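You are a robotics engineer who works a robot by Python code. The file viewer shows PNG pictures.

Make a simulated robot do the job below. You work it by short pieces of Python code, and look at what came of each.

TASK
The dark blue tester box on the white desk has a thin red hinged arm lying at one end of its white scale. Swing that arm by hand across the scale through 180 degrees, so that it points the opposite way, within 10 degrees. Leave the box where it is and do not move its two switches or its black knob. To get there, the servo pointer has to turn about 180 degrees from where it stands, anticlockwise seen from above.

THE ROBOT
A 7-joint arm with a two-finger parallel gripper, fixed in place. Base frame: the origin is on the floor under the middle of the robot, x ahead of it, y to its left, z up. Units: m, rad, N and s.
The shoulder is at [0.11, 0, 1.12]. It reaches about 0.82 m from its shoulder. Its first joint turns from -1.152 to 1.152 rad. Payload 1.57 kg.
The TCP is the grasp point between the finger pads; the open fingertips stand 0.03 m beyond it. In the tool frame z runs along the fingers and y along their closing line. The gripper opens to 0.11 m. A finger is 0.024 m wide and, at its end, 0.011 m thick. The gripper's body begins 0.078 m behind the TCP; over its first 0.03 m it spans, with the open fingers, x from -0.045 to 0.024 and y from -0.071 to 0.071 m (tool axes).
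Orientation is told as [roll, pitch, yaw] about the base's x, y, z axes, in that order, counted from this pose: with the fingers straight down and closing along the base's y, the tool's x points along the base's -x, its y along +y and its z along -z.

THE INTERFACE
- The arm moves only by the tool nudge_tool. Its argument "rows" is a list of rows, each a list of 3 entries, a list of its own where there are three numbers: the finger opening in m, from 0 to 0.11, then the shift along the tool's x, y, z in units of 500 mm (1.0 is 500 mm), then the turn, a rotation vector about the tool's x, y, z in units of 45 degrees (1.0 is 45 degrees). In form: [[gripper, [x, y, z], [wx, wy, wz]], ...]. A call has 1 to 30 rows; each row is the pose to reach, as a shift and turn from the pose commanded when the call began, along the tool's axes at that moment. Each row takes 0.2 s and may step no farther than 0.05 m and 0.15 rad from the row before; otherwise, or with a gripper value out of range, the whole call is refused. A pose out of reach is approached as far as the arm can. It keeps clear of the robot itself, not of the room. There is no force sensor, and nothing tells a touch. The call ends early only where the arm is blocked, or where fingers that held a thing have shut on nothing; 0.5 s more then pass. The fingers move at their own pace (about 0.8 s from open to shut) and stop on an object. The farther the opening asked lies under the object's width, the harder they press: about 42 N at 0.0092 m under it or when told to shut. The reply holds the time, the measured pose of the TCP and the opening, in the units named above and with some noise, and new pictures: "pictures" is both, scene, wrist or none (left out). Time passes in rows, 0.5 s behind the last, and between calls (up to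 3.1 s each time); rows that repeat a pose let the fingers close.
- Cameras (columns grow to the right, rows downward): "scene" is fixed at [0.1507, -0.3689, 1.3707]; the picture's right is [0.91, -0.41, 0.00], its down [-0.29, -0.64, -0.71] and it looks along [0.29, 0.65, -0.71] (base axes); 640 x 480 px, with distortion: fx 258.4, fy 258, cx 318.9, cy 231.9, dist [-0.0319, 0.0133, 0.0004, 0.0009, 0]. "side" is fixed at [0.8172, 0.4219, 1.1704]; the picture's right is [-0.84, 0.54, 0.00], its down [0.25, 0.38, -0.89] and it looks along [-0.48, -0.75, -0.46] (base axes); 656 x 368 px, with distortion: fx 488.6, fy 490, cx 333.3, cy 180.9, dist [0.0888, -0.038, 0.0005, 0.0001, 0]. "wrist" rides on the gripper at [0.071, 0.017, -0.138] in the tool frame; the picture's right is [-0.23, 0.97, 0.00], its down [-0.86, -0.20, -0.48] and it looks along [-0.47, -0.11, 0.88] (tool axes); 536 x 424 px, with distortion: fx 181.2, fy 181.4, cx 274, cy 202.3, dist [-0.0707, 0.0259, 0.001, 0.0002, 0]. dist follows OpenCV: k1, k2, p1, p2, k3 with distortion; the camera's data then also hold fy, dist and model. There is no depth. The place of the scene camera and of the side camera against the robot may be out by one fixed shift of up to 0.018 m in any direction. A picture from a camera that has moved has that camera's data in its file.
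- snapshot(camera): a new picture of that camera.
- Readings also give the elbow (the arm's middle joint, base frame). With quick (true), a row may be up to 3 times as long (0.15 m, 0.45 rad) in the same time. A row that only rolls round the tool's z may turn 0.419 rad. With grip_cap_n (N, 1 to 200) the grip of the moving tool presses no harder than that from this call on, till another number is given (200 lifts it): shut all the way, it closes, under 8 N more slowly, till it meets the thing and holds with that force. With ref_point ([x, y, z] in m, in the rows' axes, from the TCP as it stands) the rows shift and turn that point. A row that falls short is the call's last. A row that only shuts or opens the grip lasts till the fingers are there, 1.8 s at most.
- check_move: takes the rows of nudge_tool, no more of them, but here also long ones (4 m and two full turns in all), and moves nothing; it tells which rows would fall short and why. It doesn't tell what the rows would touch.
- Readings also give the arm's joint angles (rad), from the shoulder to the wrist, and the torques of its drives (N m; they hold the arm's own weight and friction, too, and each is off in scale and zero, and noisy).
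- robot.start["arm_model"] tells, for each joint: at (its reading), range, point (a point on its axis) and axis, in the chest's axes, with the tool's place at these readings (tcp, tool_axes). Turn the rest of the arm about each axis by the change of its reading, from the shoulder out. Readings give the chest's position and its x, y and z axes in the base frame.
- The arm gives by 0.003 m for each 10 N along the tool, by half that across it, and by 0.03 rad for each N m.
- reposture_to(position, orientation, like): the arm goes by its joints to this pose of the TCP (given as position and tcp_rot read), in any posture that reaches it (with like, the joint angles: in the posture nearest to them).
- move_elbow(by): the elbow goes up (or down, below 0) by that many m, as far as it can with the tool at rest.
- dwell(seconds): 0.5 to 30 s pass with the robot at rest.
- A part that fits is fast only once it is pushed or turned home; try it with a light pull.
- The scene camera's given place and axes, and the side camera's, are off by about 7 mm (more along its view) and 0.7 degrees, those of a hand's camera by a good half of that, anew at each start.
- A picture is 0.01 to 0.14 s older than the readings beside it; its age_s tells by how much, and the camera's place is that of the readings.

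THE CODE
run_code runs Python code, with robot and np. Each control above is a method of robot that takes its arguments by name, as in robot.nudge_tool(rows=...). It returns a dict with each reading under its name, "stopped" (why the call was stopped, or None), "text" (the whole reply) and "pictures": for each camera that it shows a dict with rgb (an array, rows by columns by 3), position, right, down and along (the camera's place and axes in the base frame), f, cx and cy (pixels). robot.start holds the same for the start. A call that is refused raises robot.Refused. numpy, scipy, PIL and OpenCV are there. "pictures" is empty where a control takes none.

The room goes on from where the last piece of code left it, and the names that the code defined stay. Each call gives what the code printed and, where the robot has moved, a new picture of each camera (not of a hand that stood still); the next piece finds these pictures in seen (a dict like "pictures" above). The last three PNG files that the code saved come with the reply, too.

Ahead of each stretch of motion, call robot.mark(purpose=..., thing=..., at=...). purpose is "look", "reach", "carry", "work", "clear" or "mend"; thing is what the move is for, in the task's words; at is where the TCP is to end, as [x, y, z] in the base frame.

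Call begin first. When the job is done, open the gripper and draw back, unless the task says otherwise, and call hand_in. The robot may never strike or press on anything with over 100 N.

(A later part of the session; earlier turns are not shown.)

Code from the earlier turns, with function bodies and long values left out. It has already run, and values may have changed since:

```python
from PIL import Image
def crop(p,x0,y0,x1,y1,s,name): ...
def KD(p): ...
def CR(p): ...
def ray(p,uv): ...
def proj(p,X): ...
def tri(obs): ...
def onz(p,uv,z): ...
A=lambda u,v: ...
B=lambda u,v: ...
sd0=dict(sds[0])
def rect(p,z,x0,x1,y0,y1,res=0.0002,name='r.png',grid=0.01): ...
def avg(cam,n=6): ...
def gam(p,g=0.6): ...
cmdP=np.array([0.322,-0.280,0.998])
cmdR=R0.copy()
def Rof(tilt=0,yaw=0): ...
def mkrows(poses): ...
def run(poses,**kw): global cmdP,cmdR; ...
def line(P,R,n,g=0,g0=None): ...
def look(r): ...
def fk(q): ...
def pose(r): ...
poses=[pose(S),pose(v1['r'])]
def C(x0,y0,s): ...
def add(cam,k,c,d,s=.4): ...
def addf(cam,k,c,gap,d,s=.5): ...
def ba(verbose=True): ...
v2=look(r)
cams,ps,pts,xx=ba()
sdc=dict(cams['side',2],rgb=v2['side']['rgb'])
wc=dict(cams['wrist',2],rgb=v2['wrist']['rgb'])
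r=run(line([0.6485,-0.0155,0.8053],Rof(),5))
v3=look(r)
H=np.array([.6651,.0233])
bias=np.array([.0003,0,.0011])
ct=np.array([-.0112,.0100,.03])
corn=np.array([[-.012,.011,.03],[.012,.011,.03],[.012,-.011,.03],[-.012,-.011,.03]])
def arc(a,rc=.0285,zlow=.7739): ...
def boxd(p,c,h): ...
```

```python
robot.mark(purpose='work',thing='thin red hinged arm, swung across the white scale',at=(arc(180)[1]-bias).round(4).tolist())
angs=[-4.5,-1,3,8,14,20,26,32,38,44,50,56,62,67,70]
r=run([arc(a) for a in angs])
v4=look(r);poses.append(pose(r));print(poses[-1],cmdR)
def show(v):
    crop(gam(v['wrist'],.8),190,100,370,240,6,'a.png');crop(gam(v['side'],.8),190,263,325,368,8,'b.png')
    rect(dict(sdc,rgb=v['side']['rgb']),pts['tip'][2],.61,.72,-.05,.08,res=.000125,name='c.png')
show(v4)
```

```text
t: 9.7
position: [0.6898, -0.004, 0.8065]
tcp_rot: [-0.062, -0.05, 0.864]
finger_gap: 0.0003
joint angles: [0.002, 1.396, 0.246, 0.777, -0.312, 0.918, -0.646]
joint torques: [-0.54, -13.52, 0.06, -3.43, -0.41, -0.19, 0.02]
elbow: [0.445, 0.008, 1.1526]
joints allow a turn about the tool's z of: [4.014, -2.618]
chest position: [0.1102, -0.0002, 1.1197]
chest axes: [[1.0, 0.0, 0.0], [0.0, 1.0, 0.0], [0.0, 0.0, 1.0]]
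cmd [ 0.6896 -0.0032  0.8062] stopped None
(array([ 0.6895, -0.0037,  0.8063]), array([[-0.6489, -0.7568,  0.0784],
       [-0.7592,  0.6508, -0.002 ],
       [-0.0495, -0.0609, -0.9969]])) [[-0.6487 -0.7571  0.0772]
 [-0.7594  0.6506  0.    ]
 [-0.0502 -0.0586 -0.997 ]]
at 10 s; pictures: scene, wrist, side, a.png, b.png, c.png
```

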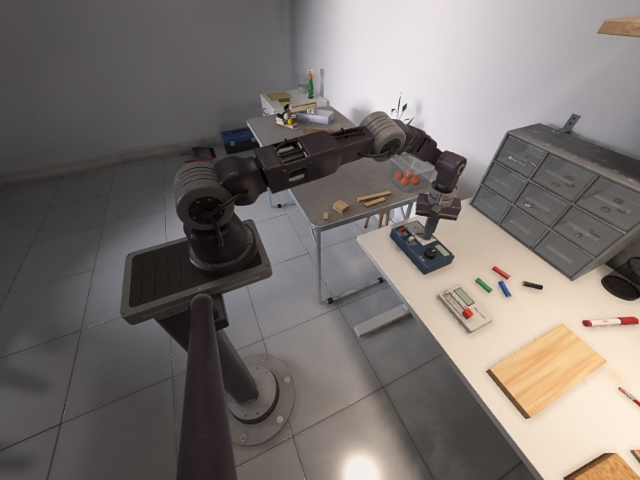

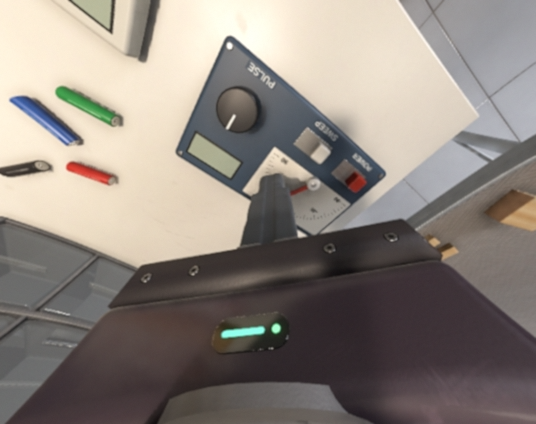

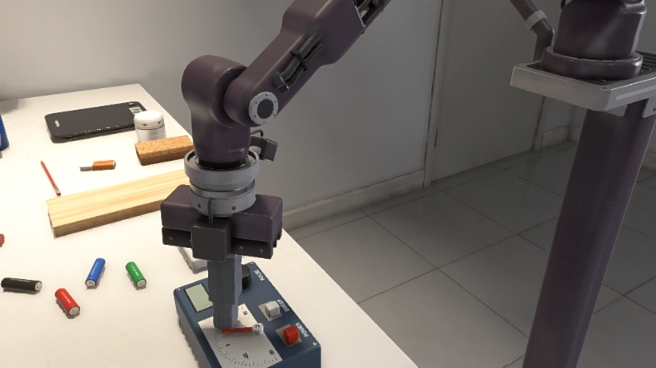

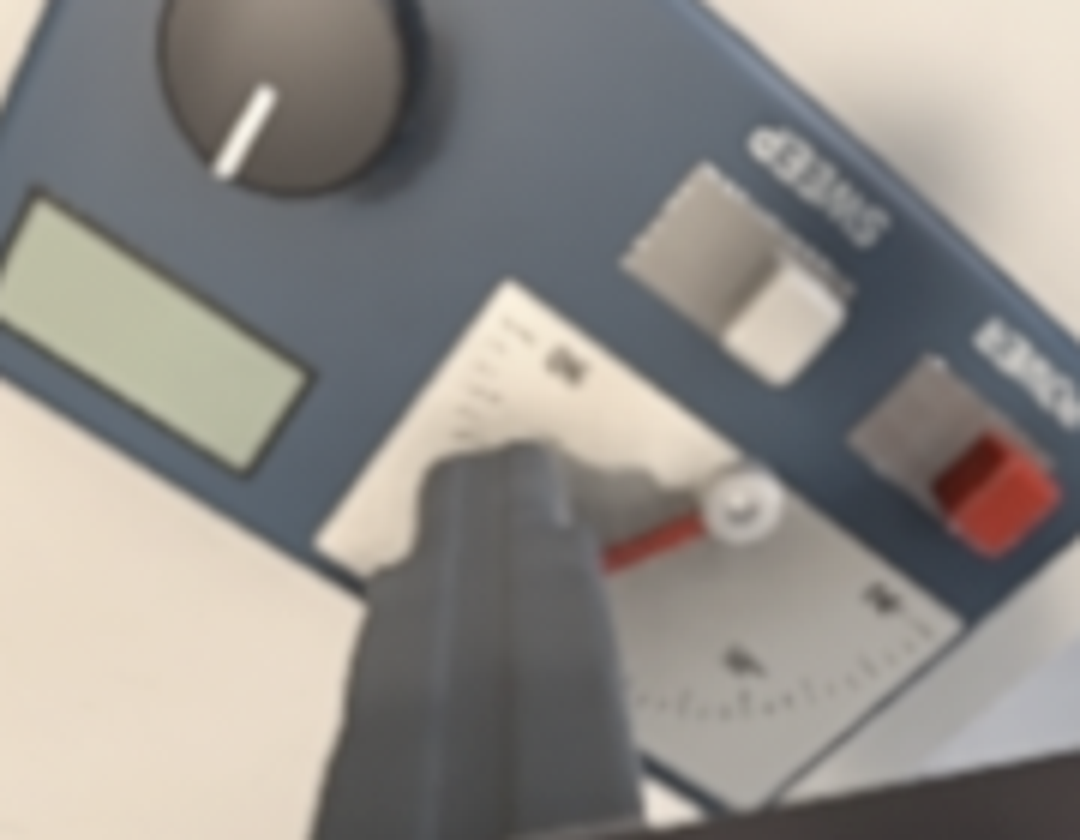

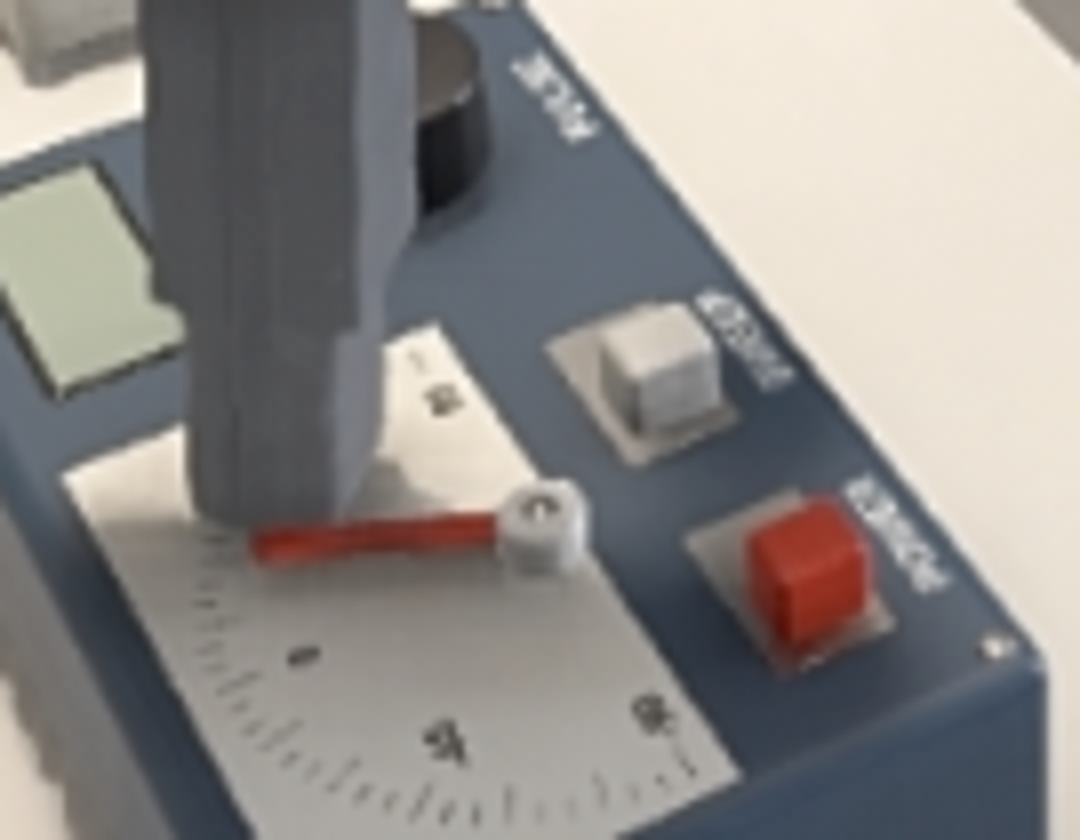

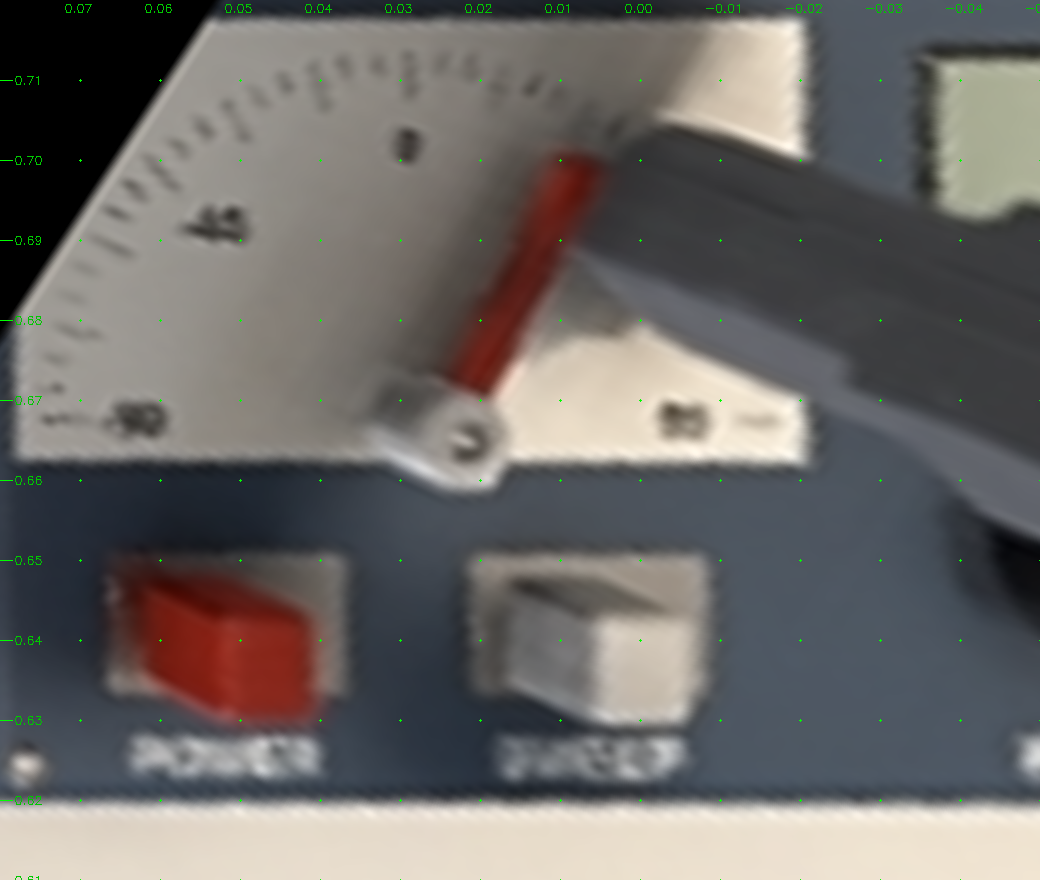

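```python
add('wrist',3,C(200,100,6),dict(p_s3=(995,464),p_0=(717,721),p_m45=(848,650),p_m90=(903,514),p_r1=(734,457),scr1=(982,226),hub=(706,573),wsw=(586,460),rsw=(888,398),knob=(144,638)))
add('wrist',4,C(190,100,6),dict(p_s1=(508,277),p_s2=(312,543),p_s3=(966,627),p_m45=(741,662),p_m90=(882,600),p_r1=(846,439),p_w1=(618,264),hub=(741,509),wsw=(785,334),rsw=(1005,505)))
addf('side',3,C(215,250,10),0,{(-1,1,1):(367,613),(-1,-1,1):(297,525)})
cams,ps,pts2,xx=ba()
print(ps[-1][0]+corn@ps[-1][1].T)
def angle(v):
    im=rect(dict(sdc,rgb=v['rgb']),pts['tip'][2],.61,.72,-.05,.08,res=.00025,name=None).astype(float)
    X,Y=np.meshgrid(np.arange(.72,.61,-.00025),np.arange(.08,-.05,-.00025),indexing='ij')
    m=(im[...,0]>1.8*im[...,1])&(im[...,0]>50)&(X>.655)&(np.hypot(X-H[0],Y-H[1])>.01)
    p=np.c_[X[m],Y[m]]-H;c=p.mean(0);u=np.linalg.svd(p-c,full_matrices=False)[2][0];u*=np.sign(u@c)
    return np.degrees(np.arctan2(c[1],c[0]))+90,np.degrees(np.arctan2(u[1],u[0]))+90
print(angle(sd0),angle(v4['side']))
```

```text
cost 58.35273255196728 n 187 cam [[ 0.0028 -0.0019  0.0039]
 [ 0.0062 -0.0027  0.0081]
 [-0.0038 -0.0009 -0.0049]
 [ 0.0027 -0.0076  0.0022]
 [-0.0026 -0.0007  0.0049]
 [ 0.0026 -0.0026  0.0012]
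 [-0.0023 -0.0084 -0.0025]] ztop 0.7721940773668633 +- 0.0006201316975826719 finger [0.0112 0.0095 0.0299]
res ('wrist', 2, 'p_r1') [ 2.0877 -0.3511]
res ('wrist', 0, (-1, -1, 0)) [2.6543 0.6613]
res ('wrist', 2, (1, 1, 1)) [-3.0934  1.2719]
res ('side', 2, (1, 1, 1)) [2.1433 0.7007]
gr [ 0.7491 -0.1998  0.7376]
hub [0.6656 0.0241 0.7798]
knob [ 0.6518 -0.0651  0.7894]
p_0 [0.7007 0.0242 0.772 ]
p_45 [ 0.6908 -0.0006  0.7721]
p_lcd [ 0.7017 -0.065   0.7722]
p_m45 [0.6906 0.0483 0.7722]
p_m90 [0.666  0.0587 0.7722]
p_r1 [0.6491 0.032  0.7722]
p_s1 [ 0.6605 -0.0259  0.7723]
p_s2 [ 0.717  -0.0259  0.7722]
p_s3 [0.6604 0.074  0.7723]
p_s4 [0.717  0.0736 0.7722]
p_w1 [ 0.6492 -0.0137  0.7721]
rsw [0.6398 0.0526 0.7856]
tip [ 0.6655 -0.0142  0.7777]
w1 [ 0.5702 -0.3675  0.7508]
w3 [ 0.8275 -0.3674  0.7503]
wsw [0.6402 0.0079 0.7853]
[[ 0.6906  0.0122  0.7759]
 [ 0.675  -0.0061  0.7747]
 [ 0.6916 -0.0204  0.7761]
 [ 0.7072 -0.0022  0.7772]]
(np.float64(1.0253424714091182), np.float64(-0.3172277094453193)) (np.float64(66.38111238133402), np.float64(62.457380322488234))
at 10 s; pictures: none, as the robot has not moved
```

```python
robot.mark(purpose='work',thing='thin red hinged arm, swung across the white scale',at=(arc(179)[1]-bias).round(4).tolist())
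angs=[73,78]+list(range(84,169,6))+[173,177,179]
r=run([arc(a,zlow=np.interp(a,[70,84,130,179],[.7739,.7733,.7733,.7737])) for a in angs])
v5=look(r);poses.append(pose(r));print(poses[-1]);show(v5);print(angle(v5['side']))
```

```text
t: 14.2
position: [0.6814, 0.0467, 0.8052]
tcp_rot: [-0.062, 0.038, 2.085]
finger_gap: 0.0003
joint angles: [0.0, 1.372, 0.449, 0.915, -0.592, 0.888, -1.625]
joint torques: [-0.25, -12.37, 1.27, -3.48, -0.49, 0.01, -0.06]
elbow: [0.4443, 0.011, 1.1631]
joints allow a turn about the tool's z of: [5.061, -1.571]
chest position: [0.1102, -0.0002, 1.1197]
chest axes: [[1.0, 0.0, 0.0], [0.0, 1.0, 0.0], [0.0, 0.0, 1.0]]
cmd [0.6797 0.0469 0.8058] stopped None
(array([0.6809, 0.0465, 0.8053]), array([[ 0.4917, -0.8677,  0.0727],
       [-0.87  , -0.4931, -0.0026],
       [ 0.038 , -0.062 , -0.9974]]))
(np.float64(178.985216029363), np.float64(177.60058176517506))
at 14 s; pictures: scene, wrist, side, a.png, b.png, c.png
```

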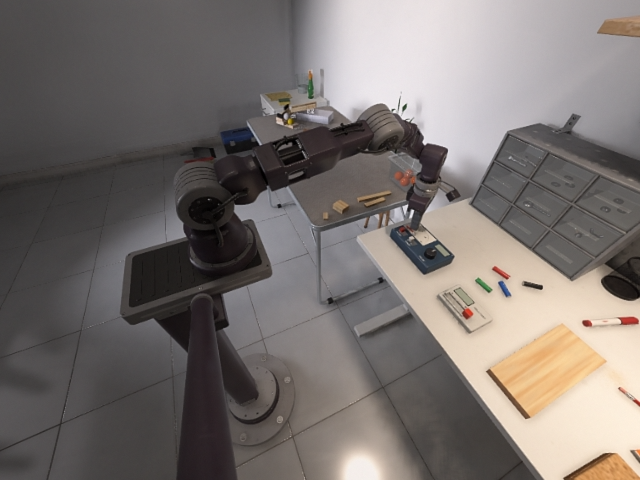

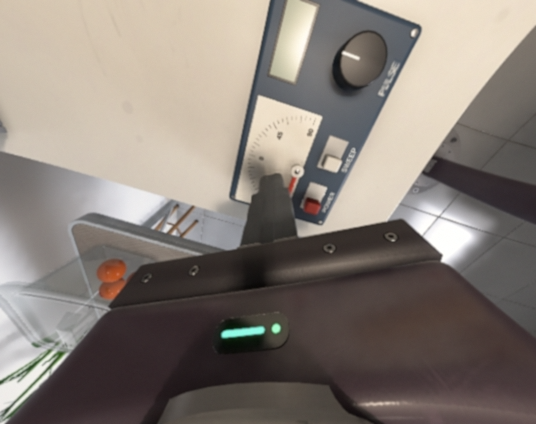

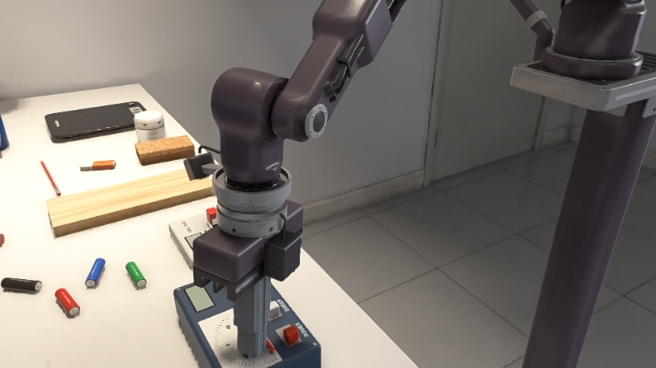

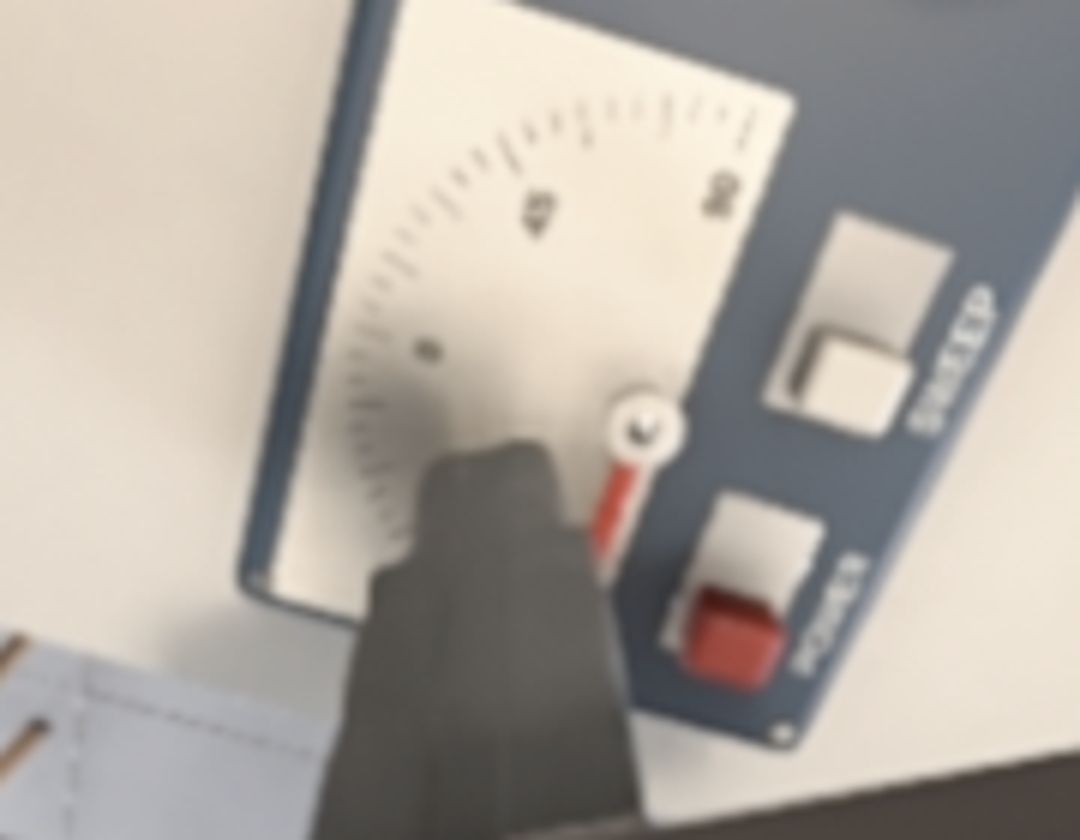

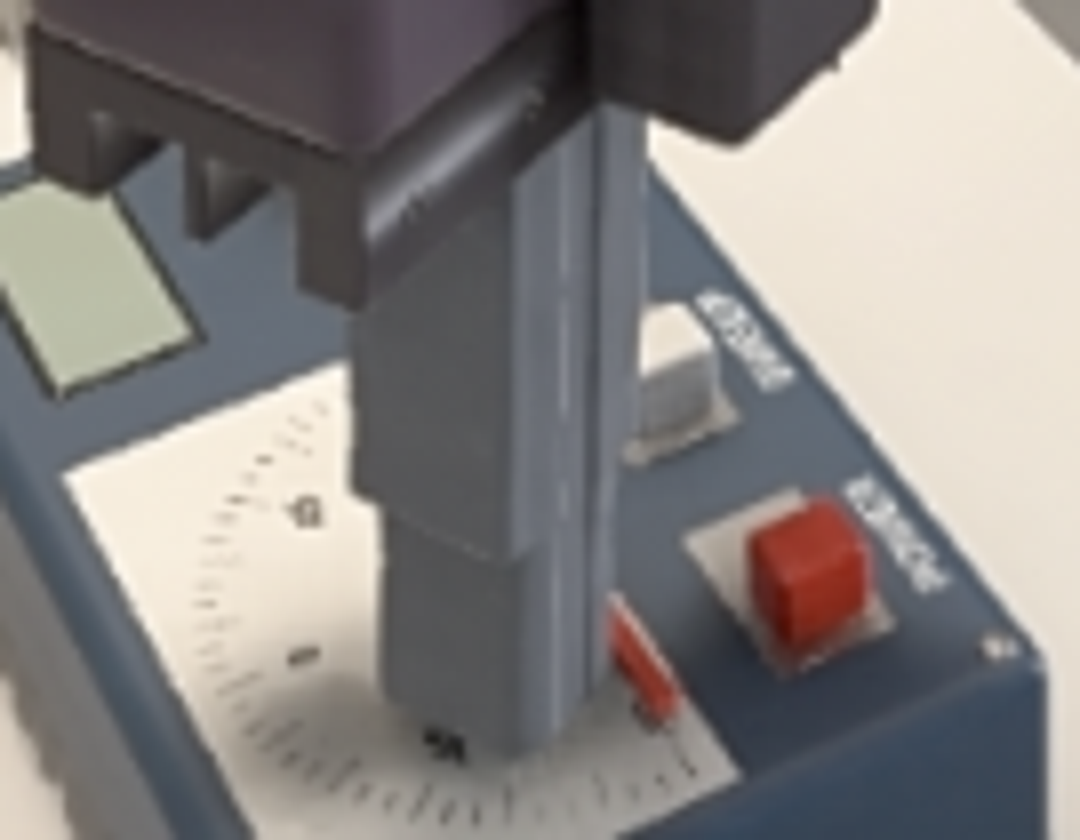

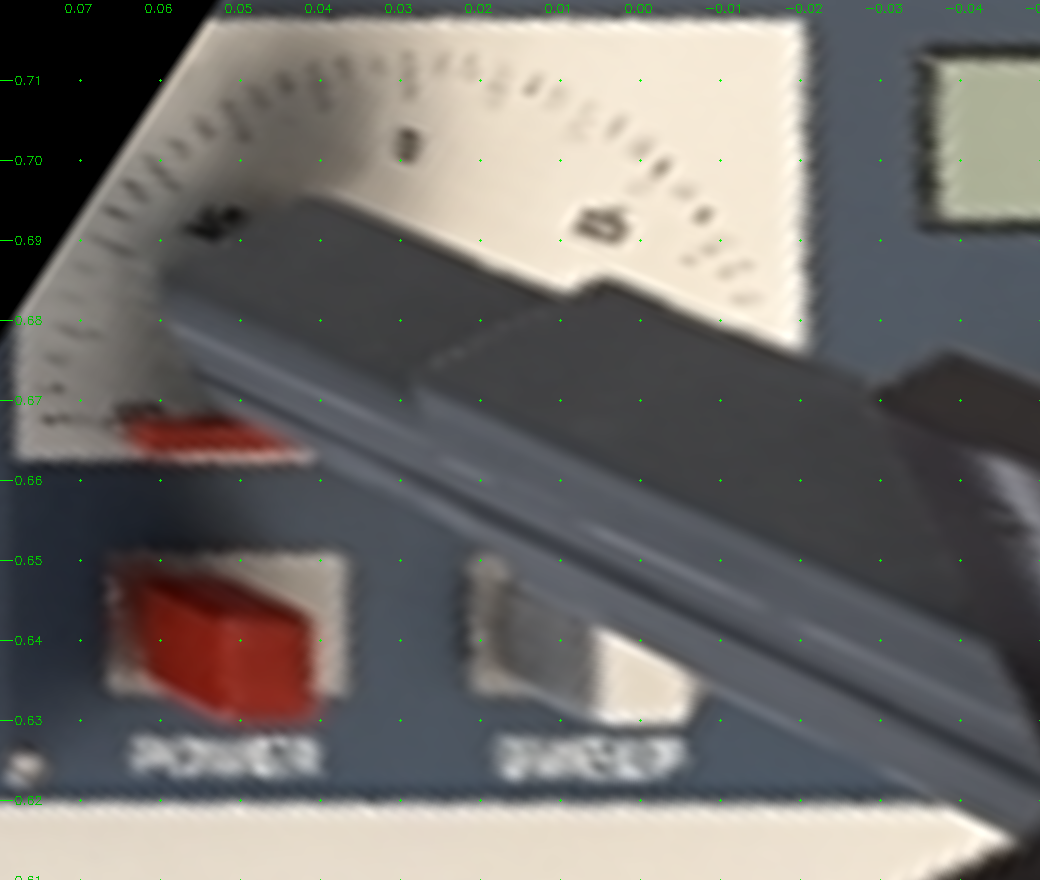

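```python
P=cmdP.copy();R=cmdR.copy()
way=[(0,[.0015,0,.002]),(0,[.003,0,.009]),(0,[.002,0,.023]),(0,[-.003,0,.043]),(.03,[-.013,0,.067]),(.06,[-.028,0,.091]),(.09,[-.045,0,.111]),(.11,[-.06,0,.125]),(.11,[-.07,0,.133]),(.11,[-.073,0,.135])]
robot.mark(purpose='clear',thing='thin red hinged arm of the tester box',at=(P+way[-1][1]).round(4).tolist())
r=run([(g,P+d,R) for g,d in way])
v6=look(r);print(angle(sd0),angle(v6['side']))
a=rect(dict(sdc,rgb=sd0['rgb']),pts['tip'][2],.61,.73,-.11,.09,name=None);b=rect(dict(sdc,rgb=v6['side']['rgb']),pts['tip'][2],.61,.73,-.11,.09,name=None)
Image.fromarray(np.vstack([a,b])).save('a.png')
```

```text
t: 16.6
position: [0.6059, 0.047, 0.9413]
tcp_rot: [-0.06, 0.036, 2.081]
finger_gap: 0.1096
joint angles: [0.049, 0.88, 0.421, 1.491, -0.478, 0.801, -1.532]
joint torques: [0.03, -10.43, 1.36, -3.73, -0.41, 0.03, -0.02]
elbow: [0.3863, -0.0034, 1.315]
joints allow a turn about the tool's z of: [5.411, -1.92]
chest position: [0.1102, -0.0002, 1.1197]
chest axes: [[1.0, 0.0, 0.0], [0.0, 1.0, 0.0], [0.0, 0.0, 1.0]]
cmd [0.6067 0.0469 0.9408] stopped None
(np.float64(1.0253424714091182), np.float64(-0.3172277094453193)) (np.float64(178.66942996638147), np.float64(179.9415481585632))
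at 17 s; pictures: scene, wrist, side, a.png
```

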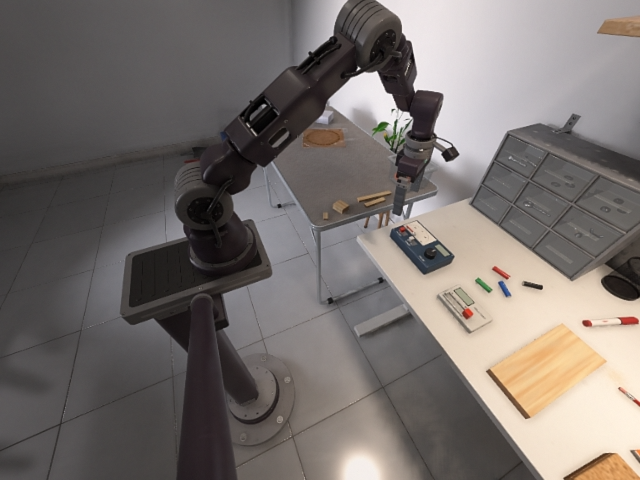

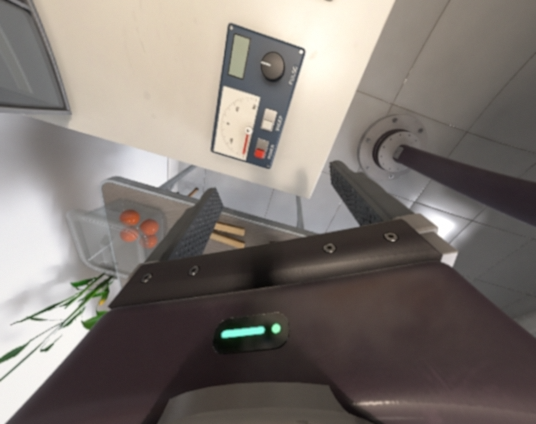

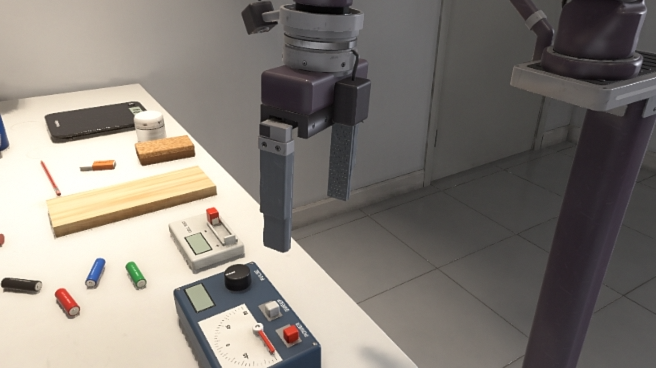

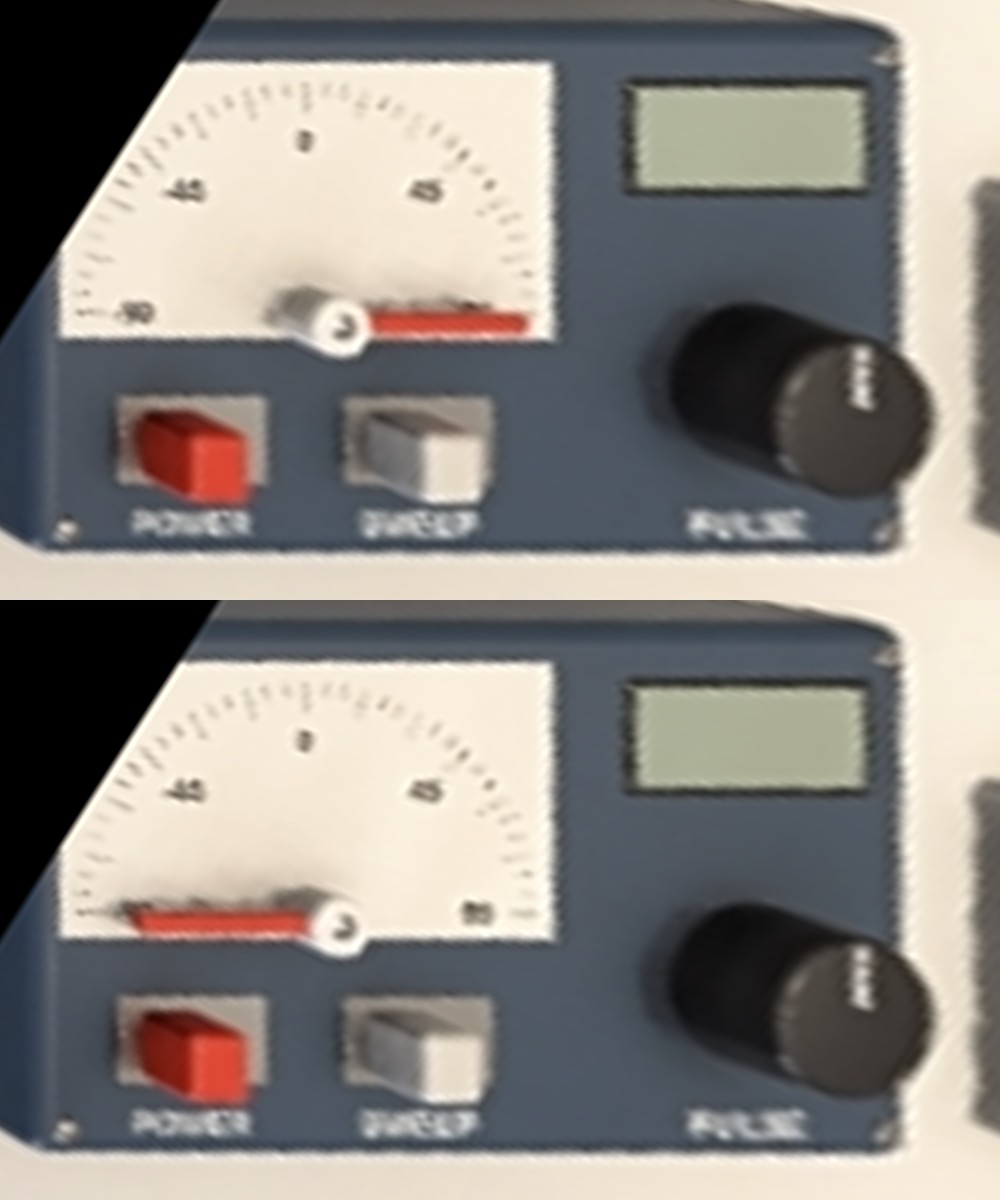

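Request:
hand_in()

```text
Handed in.
```

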